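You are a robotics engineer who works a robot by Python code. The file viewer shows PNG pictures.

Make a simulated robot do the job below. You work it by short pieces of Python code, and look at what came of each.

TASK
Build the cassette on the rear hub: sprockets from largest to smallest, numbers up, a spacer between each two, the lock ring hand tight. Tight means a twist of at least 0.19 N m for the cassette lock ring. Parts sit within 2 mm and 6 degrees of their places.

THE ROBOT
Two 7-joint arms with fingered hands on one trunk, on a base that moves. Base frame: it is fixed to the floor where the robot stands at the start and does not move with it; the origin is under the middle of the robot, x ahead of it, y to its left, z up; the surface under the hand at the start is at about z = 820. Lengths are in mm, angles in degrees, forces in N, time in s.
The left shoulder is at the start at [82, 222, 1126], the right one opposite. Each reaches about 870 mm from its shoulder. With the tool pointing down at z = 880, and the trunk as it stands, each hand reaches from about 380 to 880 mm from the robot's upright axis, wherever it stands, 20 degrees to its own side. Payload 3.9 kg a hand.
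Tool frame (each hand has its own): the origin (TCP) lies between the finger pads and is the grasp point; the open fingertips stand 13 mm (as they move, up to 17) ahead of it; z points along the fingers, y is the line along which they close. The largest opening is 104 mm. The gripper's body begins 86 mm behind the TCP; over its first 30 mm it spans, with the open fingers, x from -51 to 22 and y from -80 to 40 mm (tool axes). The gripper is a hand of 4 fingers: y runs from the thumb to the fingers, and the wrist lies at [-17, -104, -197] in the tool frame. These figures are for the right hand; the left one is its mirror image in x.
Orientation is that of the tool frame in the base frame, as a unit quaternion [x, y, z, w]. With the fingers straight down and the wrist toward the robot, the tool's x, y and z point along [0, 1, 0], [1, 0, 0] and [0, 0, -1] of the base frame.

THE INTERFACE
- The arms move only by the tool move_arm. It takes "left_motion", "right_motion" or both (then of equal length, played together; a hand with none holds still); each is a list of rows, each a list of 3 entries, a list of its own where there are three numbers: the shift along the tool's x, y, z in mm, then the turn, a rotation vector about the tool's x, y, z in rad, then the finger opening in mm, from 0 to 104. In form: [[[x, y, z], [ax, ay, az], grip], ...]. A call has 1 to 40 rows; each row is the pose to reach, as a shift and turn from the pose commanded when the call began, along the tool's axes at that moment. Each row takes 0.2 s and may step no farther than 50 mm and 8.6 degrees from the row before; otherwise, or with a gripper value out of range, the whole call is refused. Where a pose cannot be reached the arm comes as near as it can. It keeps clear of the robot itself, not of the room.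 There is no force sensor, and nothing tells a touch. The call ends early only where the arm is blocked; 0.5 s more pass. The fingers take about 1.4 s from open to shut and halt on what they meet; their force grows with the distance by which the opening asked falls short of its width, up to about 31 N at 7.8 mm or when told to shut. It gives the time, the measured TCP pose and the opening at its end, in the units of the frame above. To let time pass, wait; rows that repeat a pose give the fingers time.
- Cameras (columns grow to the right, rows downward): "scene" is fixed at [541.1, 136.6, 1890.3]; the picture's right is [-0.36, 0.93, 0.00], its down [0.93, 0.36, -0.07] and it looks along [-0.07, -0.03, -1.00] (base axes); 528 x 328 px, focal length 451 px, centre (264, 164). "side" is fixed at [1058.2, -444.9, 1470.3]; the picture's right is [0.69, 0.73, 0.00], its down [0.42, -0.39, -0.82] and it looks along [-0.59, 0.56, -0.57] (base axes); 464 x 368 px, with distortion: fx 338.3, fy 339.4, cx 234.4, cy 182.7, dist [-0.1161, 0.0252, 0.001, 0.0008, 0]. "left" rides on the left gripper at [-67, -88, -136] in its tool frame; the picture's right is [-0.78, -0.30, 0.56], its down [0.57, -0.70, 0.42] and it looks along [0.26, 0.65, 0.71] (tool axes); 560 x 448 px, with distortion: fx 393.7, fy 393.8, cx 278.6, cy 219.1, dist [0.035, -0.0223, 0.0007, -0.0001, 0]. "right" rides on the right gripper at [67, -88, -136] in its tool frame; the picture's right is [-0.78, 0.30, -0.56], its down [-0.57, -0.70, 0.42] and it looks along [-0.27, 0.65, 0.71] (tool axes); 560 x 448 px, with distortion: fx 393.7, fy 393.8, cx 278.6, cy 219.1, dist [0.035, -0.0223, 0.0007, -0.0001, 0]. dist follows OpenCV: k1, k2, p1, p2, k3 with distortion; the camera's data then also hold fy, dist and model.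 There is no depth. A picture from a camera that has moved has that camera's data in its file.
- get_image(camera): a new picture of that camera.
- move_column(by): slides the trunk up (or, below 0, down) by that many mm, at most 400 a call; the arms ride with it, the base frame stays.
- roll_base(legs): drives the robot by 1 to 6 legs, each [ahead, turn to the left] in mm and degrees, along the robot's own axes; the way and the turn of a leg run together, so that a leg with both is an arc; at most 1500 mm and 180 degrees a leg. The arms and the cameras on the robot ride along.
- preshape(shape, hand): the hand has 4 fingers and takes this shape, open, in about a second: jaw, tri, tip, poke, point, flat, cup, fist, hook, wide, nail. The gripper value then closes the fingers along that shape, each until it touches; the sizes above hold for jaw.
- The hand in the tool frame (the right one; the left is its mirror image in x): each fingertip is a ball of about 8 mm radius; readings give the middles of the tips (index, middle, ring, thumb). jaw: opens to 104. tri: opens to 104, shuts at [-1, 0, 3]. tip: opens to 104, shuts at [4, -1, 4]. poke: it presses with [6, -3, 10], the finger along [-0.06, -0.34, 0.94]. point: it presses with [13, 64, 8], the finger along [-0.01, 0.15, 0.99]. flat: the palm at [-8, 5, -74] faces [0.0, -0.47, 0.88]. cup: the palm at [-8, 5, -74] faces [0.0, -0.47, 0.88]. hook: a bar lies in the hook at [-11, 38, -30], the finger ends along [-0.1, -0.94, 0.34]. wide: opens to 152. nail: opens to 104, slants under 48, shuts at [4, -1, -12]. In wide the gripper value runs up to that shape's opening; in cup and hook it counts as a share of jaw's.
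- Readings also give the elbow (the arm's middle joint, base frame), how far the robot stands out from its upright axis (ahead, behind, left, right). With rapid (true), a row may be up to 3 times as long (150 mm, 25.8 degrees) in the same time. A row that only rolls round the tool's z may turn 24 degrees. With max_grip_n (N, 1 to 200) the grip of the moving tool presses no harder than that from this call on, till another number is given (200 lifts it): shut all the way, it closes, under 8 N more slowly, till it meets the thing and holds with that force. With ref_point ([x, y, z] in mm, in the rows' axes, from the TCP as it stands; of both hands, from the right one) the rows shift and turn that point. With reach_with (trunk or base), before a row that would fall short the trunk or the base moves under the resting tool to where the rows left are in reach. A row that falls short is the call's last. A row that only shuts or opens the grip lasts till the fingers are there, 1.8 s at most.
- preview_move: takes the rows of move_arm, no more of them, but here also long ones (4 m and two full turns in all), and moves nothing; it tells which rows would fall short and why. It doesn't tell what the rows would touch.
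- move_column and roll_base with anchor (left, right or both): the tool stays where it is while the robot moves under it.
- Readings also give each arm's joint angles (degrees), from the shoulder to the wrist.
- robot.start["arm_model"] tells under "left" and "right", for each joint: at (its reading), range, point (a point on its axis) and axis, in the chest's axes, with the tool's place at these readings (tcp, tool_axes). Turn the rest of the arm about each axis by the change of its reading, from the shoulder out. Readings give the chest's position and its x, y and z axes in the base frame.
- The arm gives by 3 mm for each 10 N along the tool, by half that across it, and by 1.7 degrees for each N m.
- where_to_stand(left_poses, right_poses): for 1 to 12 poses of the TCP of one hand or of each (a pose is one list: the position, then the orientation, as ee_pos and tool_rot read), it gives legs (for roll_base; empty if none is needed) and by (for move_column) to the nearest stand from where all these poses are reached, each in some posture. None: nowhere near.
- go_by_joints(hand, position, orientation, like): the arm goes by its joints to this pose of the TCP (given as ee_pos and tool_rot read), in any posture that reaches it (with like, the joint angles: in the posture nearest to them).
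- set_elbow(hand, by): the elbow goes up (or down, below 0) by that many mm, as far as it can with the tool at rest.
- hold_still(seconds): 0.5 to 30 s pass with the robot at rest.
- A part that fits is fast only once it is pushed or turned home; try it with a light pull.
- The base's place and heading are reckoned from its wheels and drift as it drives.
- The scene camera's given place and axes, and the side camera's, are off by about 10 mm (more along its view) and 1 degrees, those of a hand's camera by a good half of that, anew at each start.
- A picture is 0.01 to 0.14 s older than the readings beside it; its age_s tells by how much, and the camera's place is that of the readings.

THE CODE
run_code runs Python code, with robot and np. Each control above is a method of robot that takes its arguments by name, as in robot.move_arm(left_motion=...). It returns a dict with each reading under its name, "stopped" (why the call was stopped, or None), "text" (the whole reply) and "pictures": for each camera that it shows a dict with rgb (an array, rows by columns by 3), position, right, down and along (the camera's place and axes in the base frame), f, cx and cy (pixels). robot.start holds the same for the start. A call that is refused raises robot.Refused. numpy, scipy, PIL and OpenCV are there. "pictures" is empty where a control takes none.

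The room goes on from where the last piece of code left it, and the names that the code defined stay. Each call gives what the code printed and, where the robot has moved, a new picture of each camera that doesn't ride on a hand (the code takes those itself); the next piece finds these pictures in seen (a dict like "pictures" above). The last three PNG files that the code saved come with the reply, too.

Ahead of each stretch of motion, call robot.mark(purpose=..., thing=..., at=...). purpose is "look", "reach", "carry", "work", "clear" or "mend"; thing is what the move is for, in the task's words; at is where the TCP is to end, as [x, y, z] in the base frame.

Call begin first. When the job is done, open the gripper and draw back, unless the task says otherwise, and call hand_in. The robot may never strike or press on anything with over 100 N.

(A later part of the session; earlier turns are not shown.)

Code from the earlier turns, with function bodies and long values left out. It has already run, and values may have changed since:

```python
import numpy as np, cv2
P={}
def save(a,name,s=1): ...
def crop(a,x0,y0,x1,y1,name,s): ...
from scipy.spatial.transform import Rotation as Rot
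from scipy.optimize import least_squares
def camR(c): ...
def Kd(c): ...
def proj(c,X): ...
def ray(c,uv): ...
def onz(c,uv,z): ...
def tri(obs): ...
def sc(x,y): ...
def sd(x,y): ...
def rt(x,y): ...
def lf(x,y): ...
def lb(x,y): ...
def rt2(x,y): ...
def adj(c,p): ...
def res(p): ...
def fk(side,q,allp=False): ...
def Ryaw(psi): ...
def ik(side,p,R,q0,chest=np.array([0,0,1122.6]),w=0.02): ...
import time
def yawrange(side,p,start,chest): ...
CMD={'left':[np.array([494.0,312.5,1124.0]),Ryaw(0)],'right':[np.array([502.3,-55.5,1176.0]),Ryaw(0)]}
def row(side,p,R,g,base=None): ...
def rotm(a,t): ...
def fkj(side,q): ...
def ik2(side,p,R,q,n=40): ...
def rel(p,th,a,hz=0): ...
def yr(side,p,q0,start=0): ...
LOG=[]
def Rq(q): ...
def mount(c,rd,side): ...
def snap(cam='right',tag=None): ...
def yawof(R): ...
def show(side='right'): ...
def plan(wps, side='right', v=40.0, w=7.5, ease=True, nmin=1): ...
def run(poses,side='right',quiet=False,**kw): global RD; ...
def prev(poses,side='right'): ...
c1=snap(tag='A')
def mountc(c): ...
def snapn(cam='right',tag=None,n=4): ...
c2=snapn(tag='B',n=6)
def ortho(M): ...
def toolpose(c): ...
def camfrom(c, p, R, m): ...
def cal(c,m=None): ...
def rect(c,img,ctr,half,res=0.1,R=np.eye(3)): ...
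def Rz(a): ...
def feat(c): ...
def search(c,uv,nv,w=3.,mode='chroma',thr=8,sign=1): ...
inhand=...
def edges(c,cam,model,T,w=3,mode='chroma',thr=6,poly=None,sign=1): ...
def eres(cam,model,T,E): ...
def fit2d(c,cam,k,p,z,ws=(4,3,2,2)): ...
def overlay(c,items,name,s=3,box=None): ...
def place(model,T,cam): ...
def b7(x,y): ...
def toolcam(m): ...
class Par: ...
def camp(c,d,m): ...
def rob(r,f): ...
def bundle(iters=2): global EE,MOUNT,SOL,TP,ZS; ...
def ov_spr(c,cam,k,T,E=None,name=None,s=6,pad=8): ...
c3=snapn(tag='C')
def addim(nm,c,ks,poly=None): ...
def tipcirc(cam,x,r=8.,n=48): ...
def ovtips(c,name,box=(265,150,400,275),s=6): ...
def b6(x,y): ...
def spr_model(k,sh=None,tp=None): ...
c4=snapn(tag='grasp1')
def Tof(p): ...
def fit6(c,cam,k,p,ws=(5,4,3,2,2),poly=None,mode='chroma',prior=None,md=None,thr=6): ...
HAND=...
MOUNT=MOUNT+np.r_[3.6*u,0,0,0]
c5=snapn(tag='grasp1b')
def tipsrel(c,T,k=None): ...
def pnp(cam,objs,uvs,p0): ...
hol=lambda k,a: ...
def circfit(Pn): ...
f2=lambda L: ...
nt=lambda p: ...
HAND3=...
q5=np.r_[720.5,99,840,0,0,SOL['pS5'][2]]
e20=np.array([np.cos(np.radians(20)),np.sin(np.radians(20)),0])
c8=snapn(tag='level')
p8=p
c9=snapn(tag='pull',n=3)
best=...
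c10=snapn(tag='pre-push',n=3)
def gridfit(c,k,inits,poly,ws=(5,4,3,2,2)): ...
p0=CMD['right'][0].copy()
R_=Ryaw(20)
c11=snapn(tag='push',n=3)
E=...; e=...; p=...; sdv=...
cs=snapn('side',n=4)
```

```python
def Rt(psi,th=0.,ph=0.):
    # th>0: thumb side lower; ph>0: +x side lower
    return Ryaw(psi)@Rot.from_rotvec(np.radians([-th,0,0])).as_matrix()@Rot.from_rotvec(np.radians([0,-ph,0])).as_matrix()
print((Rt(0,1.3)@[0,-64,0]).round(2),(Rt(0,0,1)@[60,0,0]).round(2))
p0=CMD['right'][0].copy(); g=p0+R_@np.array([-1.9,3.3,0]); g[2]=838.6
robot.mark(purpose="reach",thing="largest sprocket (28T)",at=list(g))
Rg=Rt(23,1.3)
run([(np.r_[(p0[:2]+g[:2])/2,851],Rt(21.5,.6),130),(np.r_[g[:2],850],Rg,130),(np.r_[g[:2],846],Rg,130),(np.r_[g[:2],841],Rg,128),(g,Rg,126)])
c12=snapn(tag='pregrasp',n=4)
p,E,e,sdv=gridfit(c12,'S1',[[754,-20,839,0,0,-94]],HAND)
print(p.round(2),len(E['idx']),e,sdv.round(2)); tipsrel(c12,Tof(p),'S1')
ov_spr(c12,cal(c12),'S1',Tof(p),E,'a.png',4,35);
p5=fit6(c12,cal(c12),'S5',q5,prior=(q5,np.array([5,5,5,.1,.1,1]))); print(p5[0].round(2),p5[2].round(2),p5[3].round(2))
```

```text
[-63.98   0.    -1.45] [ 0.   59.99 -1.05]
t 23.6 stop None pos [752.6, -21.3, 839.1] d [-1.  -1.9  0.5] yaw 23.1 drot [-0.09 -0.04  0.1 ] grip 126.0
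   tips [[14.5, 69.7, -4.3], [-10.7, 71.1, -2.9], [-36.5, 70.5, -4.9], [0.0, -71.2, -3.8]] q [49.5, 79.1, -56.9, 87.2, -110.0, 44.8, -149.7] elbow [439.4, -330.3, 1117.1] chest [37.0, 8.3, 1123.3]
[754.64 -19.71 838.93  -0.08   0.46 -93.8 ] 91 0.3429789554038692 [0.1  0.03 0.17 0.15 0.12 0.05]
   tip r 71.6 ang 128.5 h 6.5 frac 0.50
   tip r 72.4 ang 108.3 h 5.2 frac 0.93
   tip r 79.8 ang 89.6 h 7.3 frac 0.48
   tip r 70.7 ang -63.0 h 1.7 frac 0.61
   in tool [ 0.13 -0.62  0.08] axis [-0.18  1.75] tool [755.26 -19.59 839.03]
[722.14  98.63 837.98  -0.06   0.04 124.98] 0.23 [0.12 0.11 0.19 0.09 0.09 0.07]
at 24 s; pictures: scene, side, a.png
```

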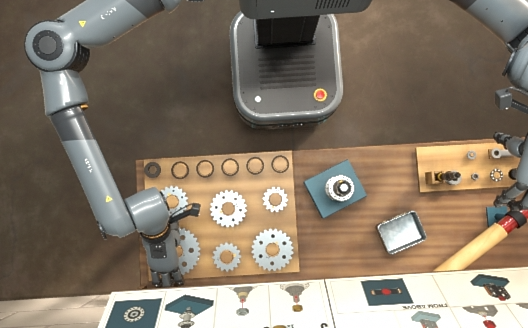

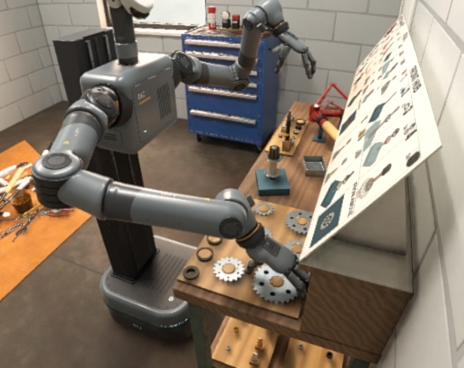

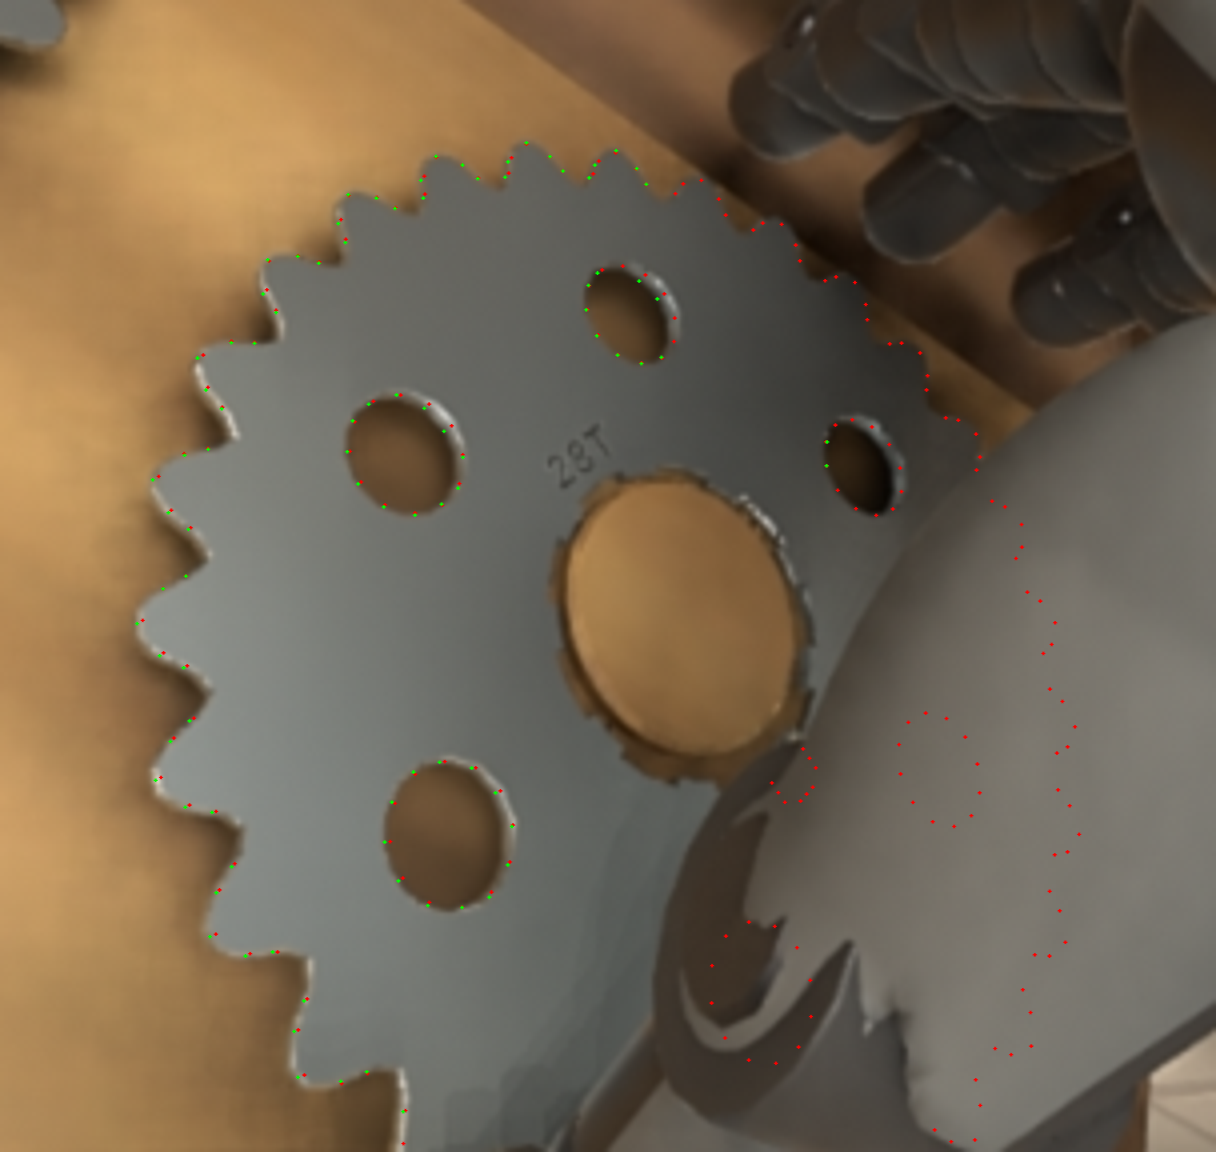

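```python
run([(g,Rg,103)],max_grip_n=10)
c13=snapn(tag='grasp',n=4)
p,E,e,sdv=gridfit(c13,'S1',[[754.5,-19.7,839,0,0,-94]],HAND)
print(p.round(2),len(E['idx']),e,sdv.round(2)); tipsrel(c13,Tof(p),'S1')
ov_spr(c13,cal(c13),'S1',Tof(p),E,'a.png',4,35);
```

```text
t 24.9 stop None pos [752.9, -20.1, 840.2] d [-0.7 -0.7  1.6] yaw 23.0 drot [-0.12 -0.3  -0.  ] grip 112.2
   tips [[12.6, 62.7, 1.2], [-10.9, 65.1, 1.6], [-34.8, 59.0, 1.9], [0.2, -61.8, 0.2]] q [49.5, 79.3, -56.8, 87.4, -110.0, 44.7, -149.6] elbow [439.4, -330.3, 1117.1] chest [36.4, 8.2, 1123.3]
[755.31 -19.82 838.89  -0.23   0.91 -93.63] 90 0.35873957950120894 [0.1  0.03 0.18 0.17 0.11 0.06]
   tip r 62.6 ang 129.0 h 2.4 frac 0.54
   tip r 64.4 ang 107.6 h 2.2 frac 0.87
   tip r 66.9 ang 86.0 h 1.7 frac 0.20
   tip r 63.3 ang -64.0 h -1.8 frac 0.53
   in tool [-0.62  1.5   1.07] axis [-0.21  2.41] tool [753.67 -19.86 839.92]
at 25 s; pictures: scene, side, a.png
```

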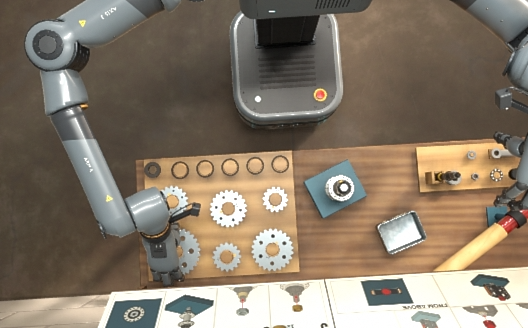

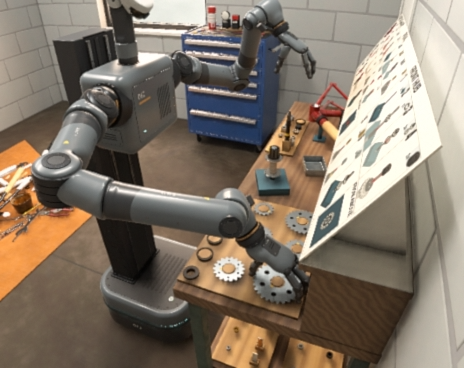

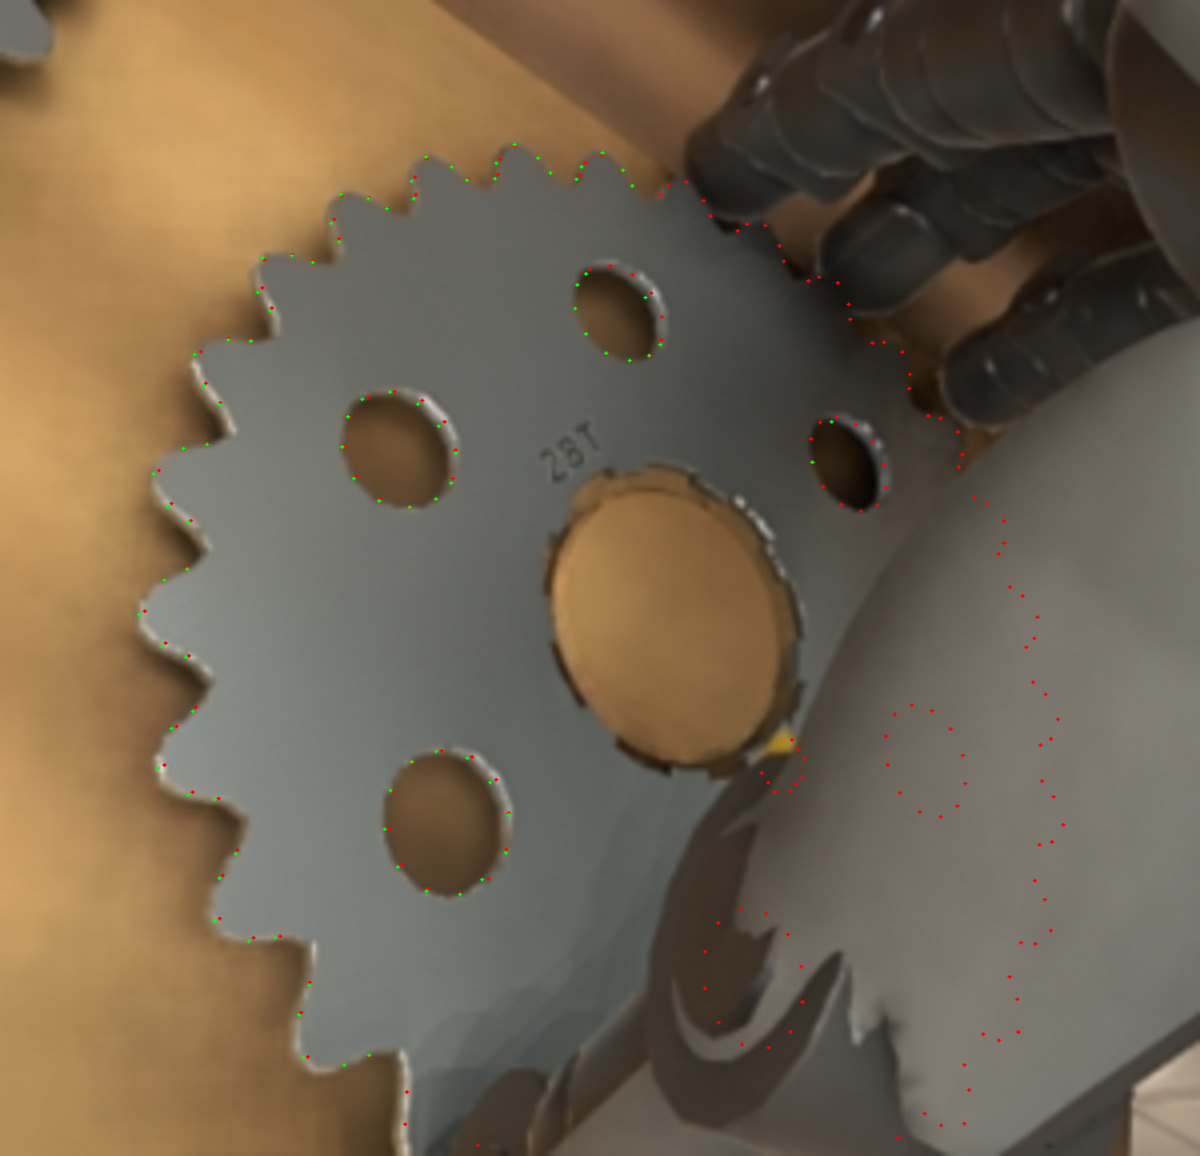

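```python
robot.mark(purpose="carry",thing="largest sprocket (28T)",at=[473,280,975])
run([(g+[0,0,dz],Rg,103) for dz in (3,8,16)]+[(g+[-4,0,26],Rg,103)])
c14=snapn(tag='lift',n=4)
def world_from_tool(c,tl):
    tp_,tR=toolpose(c); R=tR@tl[1]; o=tp_+tR@tl[0]
    return pofT((o,R))
def pofT(T):
    o,R=T; z=R[:,2]; ax=np.cross([0,0,1],z); s=np.linalg.norm(ax); rv=ax/s*np.arcsin(s) if s>1e-9 else np.zeros(3)
    R2=Rot.from_rotvec(rv).as_matrix().T@R
    return np.r_[o,np.degrees(rv[:2]),np.degrees(np.arctan2(R2[1,0],R2[0,0]))]
def tool_from_world(c,p):
    tp_,tR=toolpose(c); T=Tof(p); return (tR.T@(T[0]-tp_),tR.T@T[1])
TL=tool_from_world(c13,p)
p,E,e,sdv=gridfit(c14,'S1',[world_from_tool(c14,TL)],HAND)
print(p.round(2),len(E['idx']),e,sdv.round(2)); tipsrel(c14,Tof(p),'S1')
ov_spr(c14,cal(c14),'S1',Tof(p),E,'a.png',4,35);
```

```text
t 26.2 stop None pos [747.8, -21.2, 865.9] d [-1.8 -1.8  1.3] yaw 23.1 drot [-0.06 -0.2   0.1 ] grip 104.0
   tips [[12.1, 57.8, 2.3], [-10.9, 57.7, 3.3], [-34.8, 59.0, 1.9], [-0.3, -58.4, 1.7]] q [50.6, 81.6, -55.7, 89.7, -108.2, 47.2, -149.8] elbow [436.9, -334.7, 1129.1] chest [36.9, 8.3, 1123.3]
[770.01 -15.61 850.45   1.22  -5.28 -82.91] 24 0.4098474556698246 [0.26 0.12 0.4  0.45 0.3  0.21]
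   tip r 42.2 ang 128.4 h 9.7 frac 0.50
   tip r 39.4 ang 96.0 h 8.4 frac 0.97
   tip r 50.7 ang 68.6 h 9.3 frac 0.84
   tip r 77.0 ang -76.7 h 18.0 frac 0.54
   in tool [-4.18 19.52 14.42] axis [ 0.88 -3.89] tool [750.08 -19.54 864.36]
at 26 s; pictures: scene, side, a.png
```

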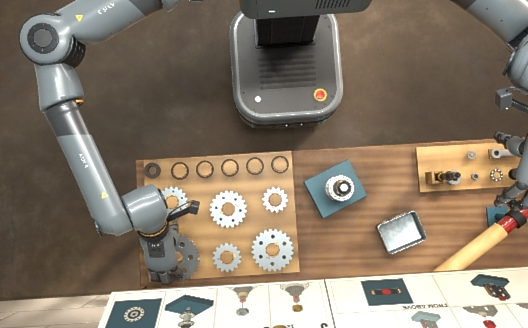

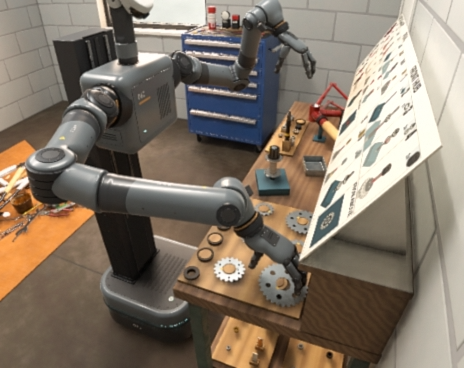

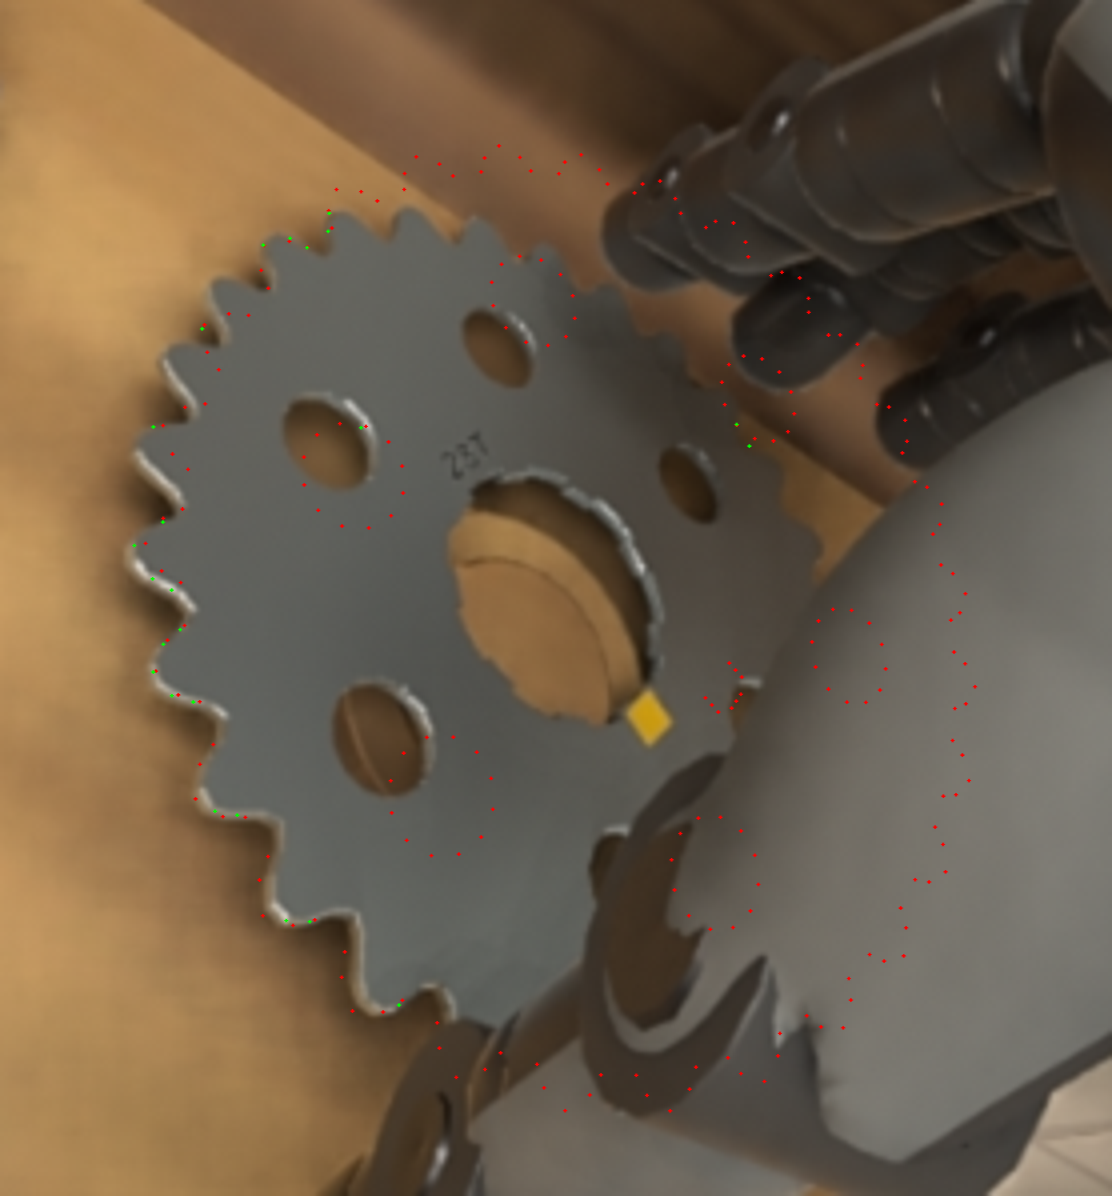

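```python
cs=snapn('side',n=6); sc_=snapn('scene',n=6)
sides=[P['side']]+[c for c in LOG if c['cam']=='side']
def shift(a,b,box):
    x0,y0,x1,y1=box; A=cv2.cvtColor(a[y0:y1,x0:x1],cv2.COLOR_RGB2GRAY).astype(np.float32); B=cv2.cvtColor(b[y0:y1,x0:x1],cv2.COLOR_RGB2GRAY).astype(np.float32)
    W=np.eye(2,3,dtype=np.float32); cv2.findTransformECC(A,B,W,cv2.MOTION_TRANSLATION); return W[:,2].round(2)
for c in sides[1:]: print(c['rd']['time_s'],shift(P['side']['rgb'],c['rgb'],(182,245,215,284)),shift(P['side']['rgb'],c['rgb'],(210,255,245,285)),shift(P['side']['rgb'],c['rgb'],(300,150,328,180)))
print(shift(P['scene']['rgb'],sc_['rgb'],(243,152,293,178)),shift(P['scene']['rgb'],sc_['rgb'],(248,226,298,274)),shift(P['scene']['rgb'],sc_['rgb'],(305,160,360,215)))
crop(cs['rgb'],170,190,330,330,'b.png',7)
md=spr_model('S1'); uv=proj(cal(c14),Tof(p)[0]+md[0]@Tof(p)[1][:,:2].T); x0,y0=np.maximum(uv.min(0)-35,0).astype(int)
hp=np.array([[499,347],[330,441],[384,737],[690,483],[649,717]])/4-.5+[x0,y0]
p,e=pnp(cal(c14),[hol('S1',a) for a in (150,210,270,90)]+[[19.5,0,0]],hp,[765,-18,841,0,8,-94]); print(p,e)
p,E,e,sdv=gridfit(c14,'S1',[p],HAND)
print(p.round(2),len(E['idx']),e,sdv.round(2)); tipsrel(c14,Tof(p),'S1')
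ov_spr(c14,cal(c14),'S1',Tof(p),E,'a.png',4,35); p14=p
p5=fit6(c14,cal(c14),'S5',q5,prior=(q5,np.array([5,5,5,.1,.1,1]))); print(p5[0].round(2),p5[2].round(2),p5[3].round(2))
```

```text
12.3 [ 0.04 -0.06] [-0.2   0.02] [ 0.03 -0.33]
15.6 [0.11 0.01] [-0.07 -0.  ] [ 0.   -0.23]
18.1 [0.05 0.04] [-1.86 -0.06] [ 0.03 -0.25]
19.4 [ 0.06 -0.01] [-1.21 -0.12] [ 0.03 -0.31]
21.2 [ 0.1  -0.01] [-0.25  0.01] [ 0.01 -0.24]
22.3 [ 0.09 -0.01] [-0.08 -0.02] [ 0.04 -0.24]
26.2 [0.59 0.3 ] [0.38 0.28] [ 0.03 -0.32]
[-0.31  0.4 ] [0.16 0.39] [ 0.08 -0.01]
[770.17099549 -14.0140895  838.60200182  -1.08890707   8.96797008 -93.83100192] 0.1579609619935809
[770.19 -14.19 838.78  -0.94   9.26 -93.91] 128 0.20990148861159902 [0.1  0.03 0.13 0.07 0.07 0.04]
   tip r 36.9 ang 143.4 h 29.4 frac 0.66
   tip r 33.7 ang 105.6 h 29.6 frac 0.72
   tip r 45.6 ang 75.1 h 32.3 frac 0.35
   tip r 81.5 ang -65.4 h 9.8 frac 0.42
   in tool [-2.94 19.95 26.1 ] axis [-2.82 10.27] tool [750.08 -19.54 864.36]
[723.29  99.08 837.58  -0.02  -0.02 125.17] 0.15 [0.12 0.11 0.22 0.09 0.09 0.07]
at 26 s; pictures: b.png, a.png
```

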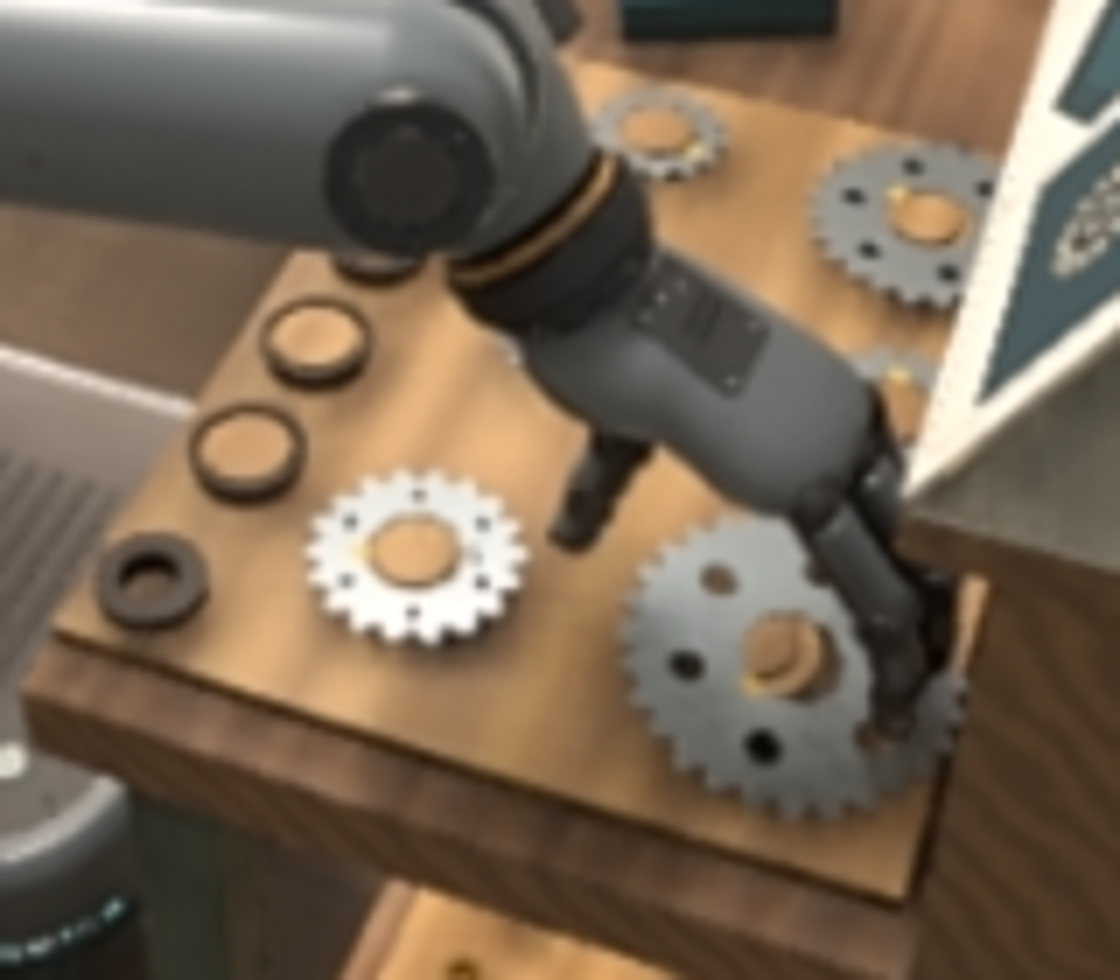

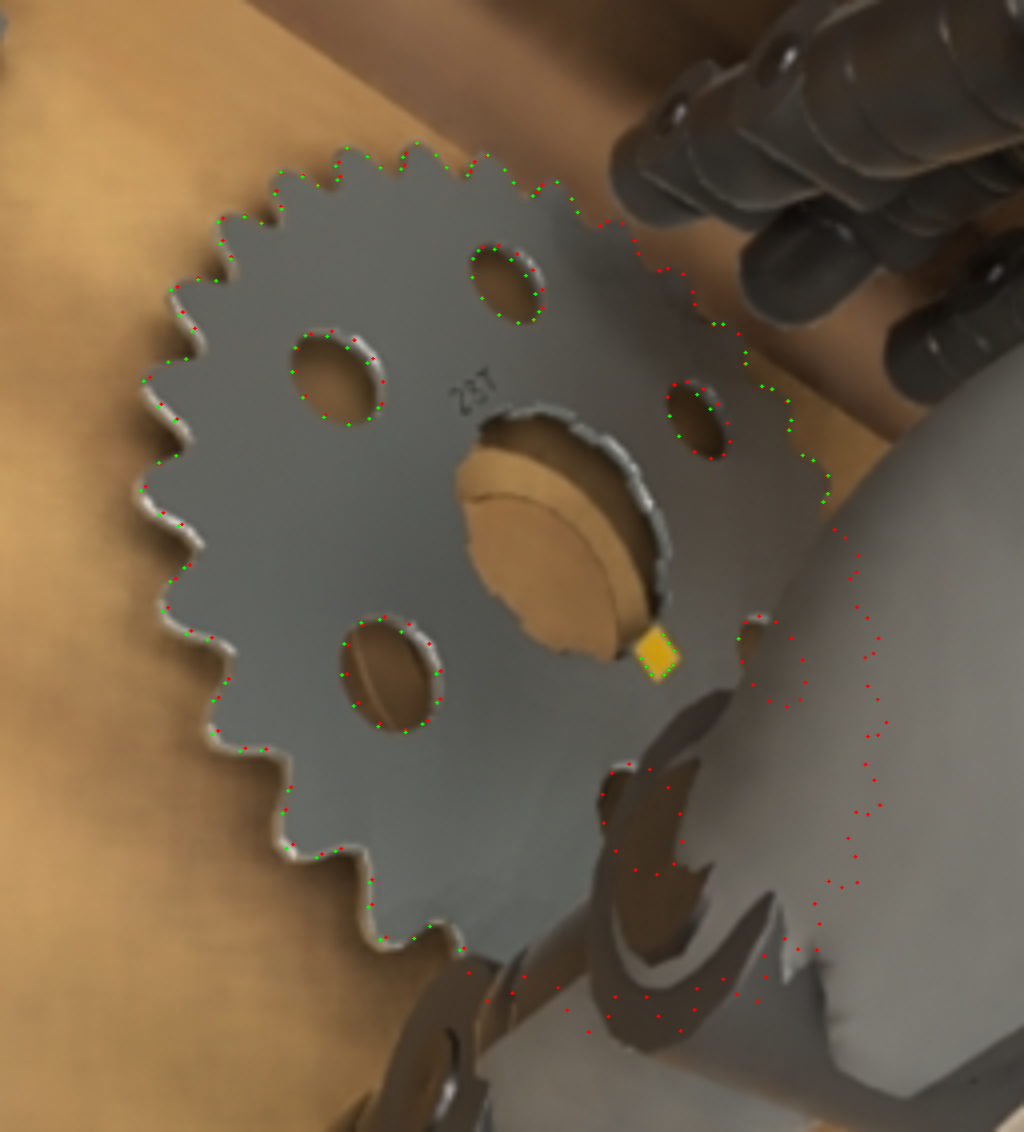

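```python
for c in (c8,c9,c10,c11,c12,c13,c14):
    p5=fit6(c,cal(c),'S5',q5+[1,0,-1.5,0,0,0],prior=(q5,np.array([5,5,5,.1,.1,1]))); print(c['tag'],p5[0].round(2),p5[2].round(2),len(p5[1]['idx']))
def gam(a,g=.55): return (255*(a/255.)**g).clip(0,255).astype(np.uint8)
def zoomtips(c,box=(265,180,375,285),s=12,circ=True):
    d=dict(rgb=gam(c['img'])); tc=toolcam(MOUNT)
    return overlay(d,[(tipcirc(tc,np.array(x),n=24),(0,255,0)) for x in c['rd']['right_fingertips']] if circ else [],None,s,box)
save(zoomtips(c13),'a.png'); save(zoomtips(c4),'b.png'); save(zoomtips(c5),'c.png')
```

```text
level [721.32  98.45 838.56  -0.15   0.1  124.99] 0.2 71
pull [720.77  97.57 839.84  -0.02   0.02 124.9 ] 0.15 63
pre-push [720.93  97.41 838.61  -0.05   0.02 124.93] 0.18 47
push [721.64  98.03 837.75  -0.04   0.01 124.9 ] 0.2 44
pregrasp [722.14  98.63 837.98  -0.06   0.04 124.98] 0.23 46
grasp [720.88  97.74 838.09  -0.08   0.02 124.89] 0.21 45
lift [723.29  99.08 837.58  -0.02  -0.02 125.17] 0.15 48
at 26 s; pictures: a.png, b.png, c.png
```

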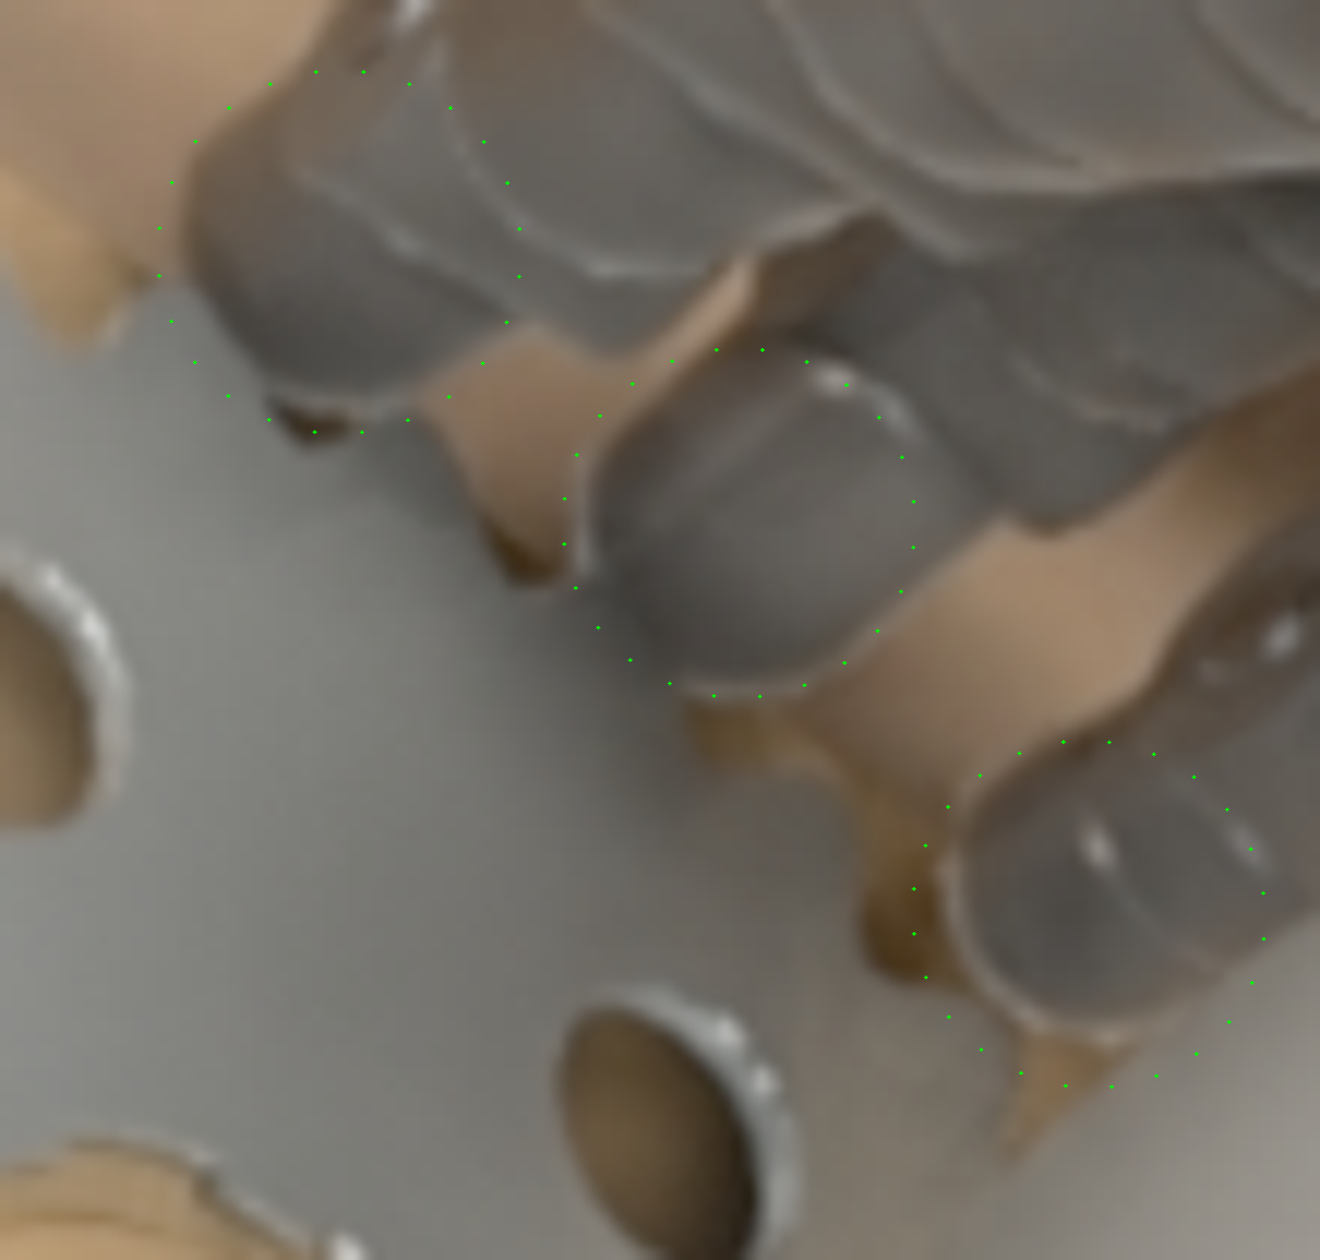

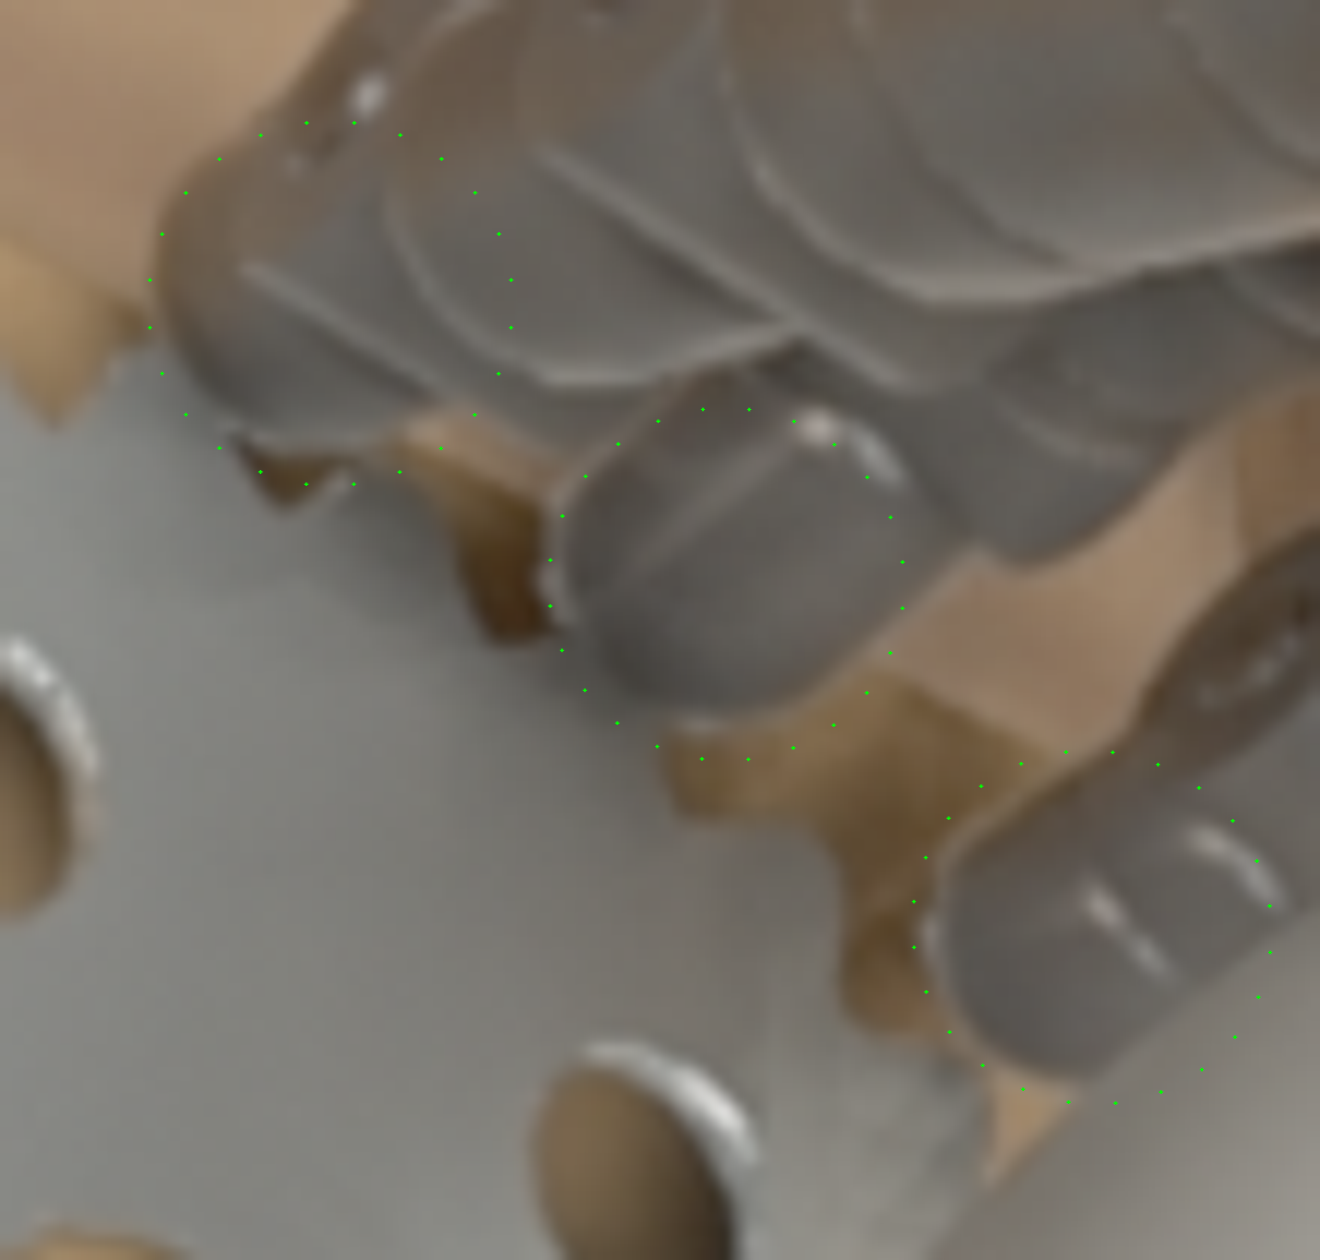

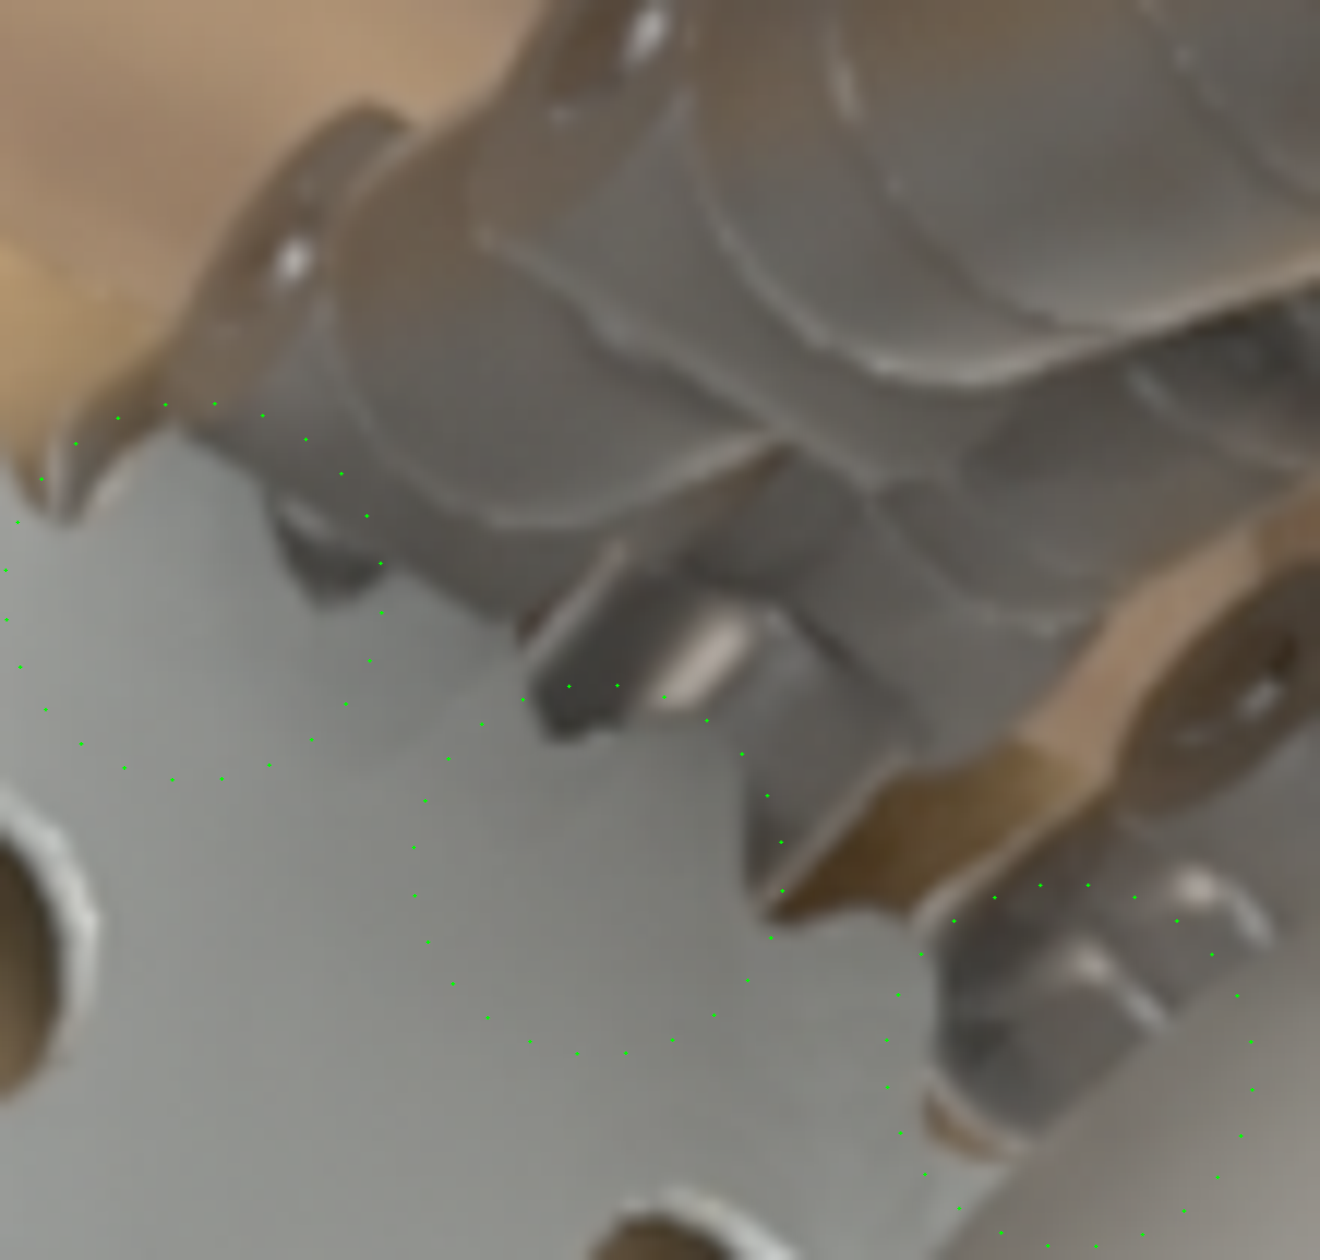

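```python
def boardedge(c,ref,z0=829,n0=743):
    cam=cal(c); nn=np.array([.905,.424,0]); tt=np.array([-.424,.905,0])
    ts=np.arange(-300,-150,2.); Pw=n0*nn+np.outer(ts,tt)+[0,0,z0]
    uv=proj(cam,Pw); nv=proj(cam,Pw+nn*.1)-uv; tv=proj(cam,Pw+tt*.1)-uv; n2=np.c_[tv[:,1],-tv[:,0]]; n2/=np.linalg.norm(n2,axis=1)[:,None]; n2*=np.sign((n2*nv).sum(1))[:,None]
    m,ok=search(c,uv,n2,6,'chroma',4,-1); ok&=~inhand(uv,HAND3)
    out=[]
    for dz in (-8,-12):
        W=onz(cam,m[ok],ref[2]+dz)-np.r_[ref[:2],0]; a=W@nn; b=W@tt
        s=least_squares(lambda q:a-q[0]-q[1]*b,[50,0],loss='cauchy',f_scale=.3); out.append(s.x)
    return out,ok.sum()
for c in (c1,c2,c3,c4,c8,c12,c14):
    p5=fit6(c,cal(c),'S5',q5+[1,0,-1.5,0,0,0],prior=(q5,np.array([5,5,5,.05,.05,1])),poly=HAND3)[0]
    o,n=boardedge(c,p5); print(c['tag'],p5[:3].round(1),n,[x.round(3) for x in o], 'n5',nt(p5)[0])
```

```text
A [719.9  98.9 840.6] 75 [array([45.699, -0.007]), array([48.5  , -0.007])] n5 693.5
B [720.   99.7 839.9] 75 [array([45.369, -0.005]), array([48.408, -0.005])] n5 693.9
C [721.1  98.9 839.9] 51 [array([45.32 , -0.005]), array([48.355, -0.005])] n5 694.5
grasp1 [720.   98.7 838.3] 52 [array([45.171, -0.006]), array([48.597, -0.006])] n5 693.5
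level [721.3  98.5 838.5] 66 [array([44.72 , -0.011]), array([49.147, -0.011])] n5 694.6
pregrasp [722.2  98.7 837.9] 64 [array([44.818, -0.006]), array([48.937, -0.006])] n5 695.4
lift [723.3  99.1 837.6] 66 [array([45.186, -0.009]), array([48.846, -0.009])] n5 696.6
at 26 s; pictures: none, as the robot has not moved
```

```python
T=Tof(p14); nrm=T[1][:,2]
Rtilt=Rot.from_rotvec(np.radians([p14[3],p14[4],0])).as_matrix()
Rg=Rtilt@Rt(24,1.2)
off=CMD['right'][0]-toolpose(c14)[0]
g=T[0]+off+Rg@np.array([0,2.5,3.0])
print(g,off)
for x in ([12.6,62.7,1.2],[-10.9,63.5,1.6],[-35,62,1],[0,-62,.2]): print(nt(g+Rg@np.array(x)))
robot.mark(purpose="mend",thing="largest sprocket (28T)",at=list(g))
ps=plan([(g+nrm*20,Rg,134),(g+nrm*9,Rg,134),(g,Rg,130)],v=9,w=3.5)
ps=[(a,b,134 if i<len(ps)-2 else 130) for i,(a,b,c_) in enumerate(ps)]
print(prev(ps)); run(ps)
c15=snapn(tag='pregrasp',n=4)
p,E,e,sdv=gridfit(c15,'S1',[p14],HAND)
print(p.round(2),len(E['idx']),e,sdv.round(2)); tipsrel(c15,Tof(p),'S1')
ov_spr(c15,cal(c15),'S1',Tof(p),E,'a.png',4,35);
```

```text
[771.57819373 -13.0259081  835.71468091] [-0.44759442  0.17090256  0.23629679]
(np.float64(755.0), np.float64(-327.3), np.float64(826.8))
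(np.float64(755.2), np.float64(-350.8), np.float64(825.1))
(np.float64(753.2), np.float64(-374.8), np.float64(824.7))
(np.float64(631.3), np.float64(-337.9), np.float64(843.8))
every row is in reach
right fingertips at the last pose, as now bent (base frame): [[818.0, 20.0, 826.0], [828.0, 0.0, 824.0], [838.0, -22.0, 825.0], [717.0, -38.0, 843.0]]
t 27.8 stop None pos [769.2, -12.8, 835.8] d [-2.4  0.2  0.1] yaw 24.2 drot [-0.02 -0.06  0.09] grip 118.4
   tips [[13.0, 67.4, -3.6], [-11.2, 70.4, -3.5], [-36.2, 71.7, -7.4], [-0.2, -64.6, -1.0]] q [52.8, 71.3, -56.6, 72.8, -98.5, 52.8, -163.9] elbow [461.0, -301.1, 1097.5] chest [36.7, 8.2, 1123.3]
[774.97 -12.79 839.92 -15.11   3.52 -93.76] 30 0.26911357227413196 [0.13 0.11 0.44 0.54 0.46 0.11]
   tip r 65.8 ang 131.5 h 3.4 frac 0.74
   tip r 67.9 ang 111.3 h -3.0 frac 0.17
   tip r 76.6 ang 92.5 h -5.9 frac 0.70
   tip r 67.6 ang -63.5 h -7.1 frac 0.57
   in tool [-1.39  3.19 -6.33] axis [15.18  1.94] tool [770.63 -12.85 834.15]
at 28 s; pictures: scene, side, a.png
```

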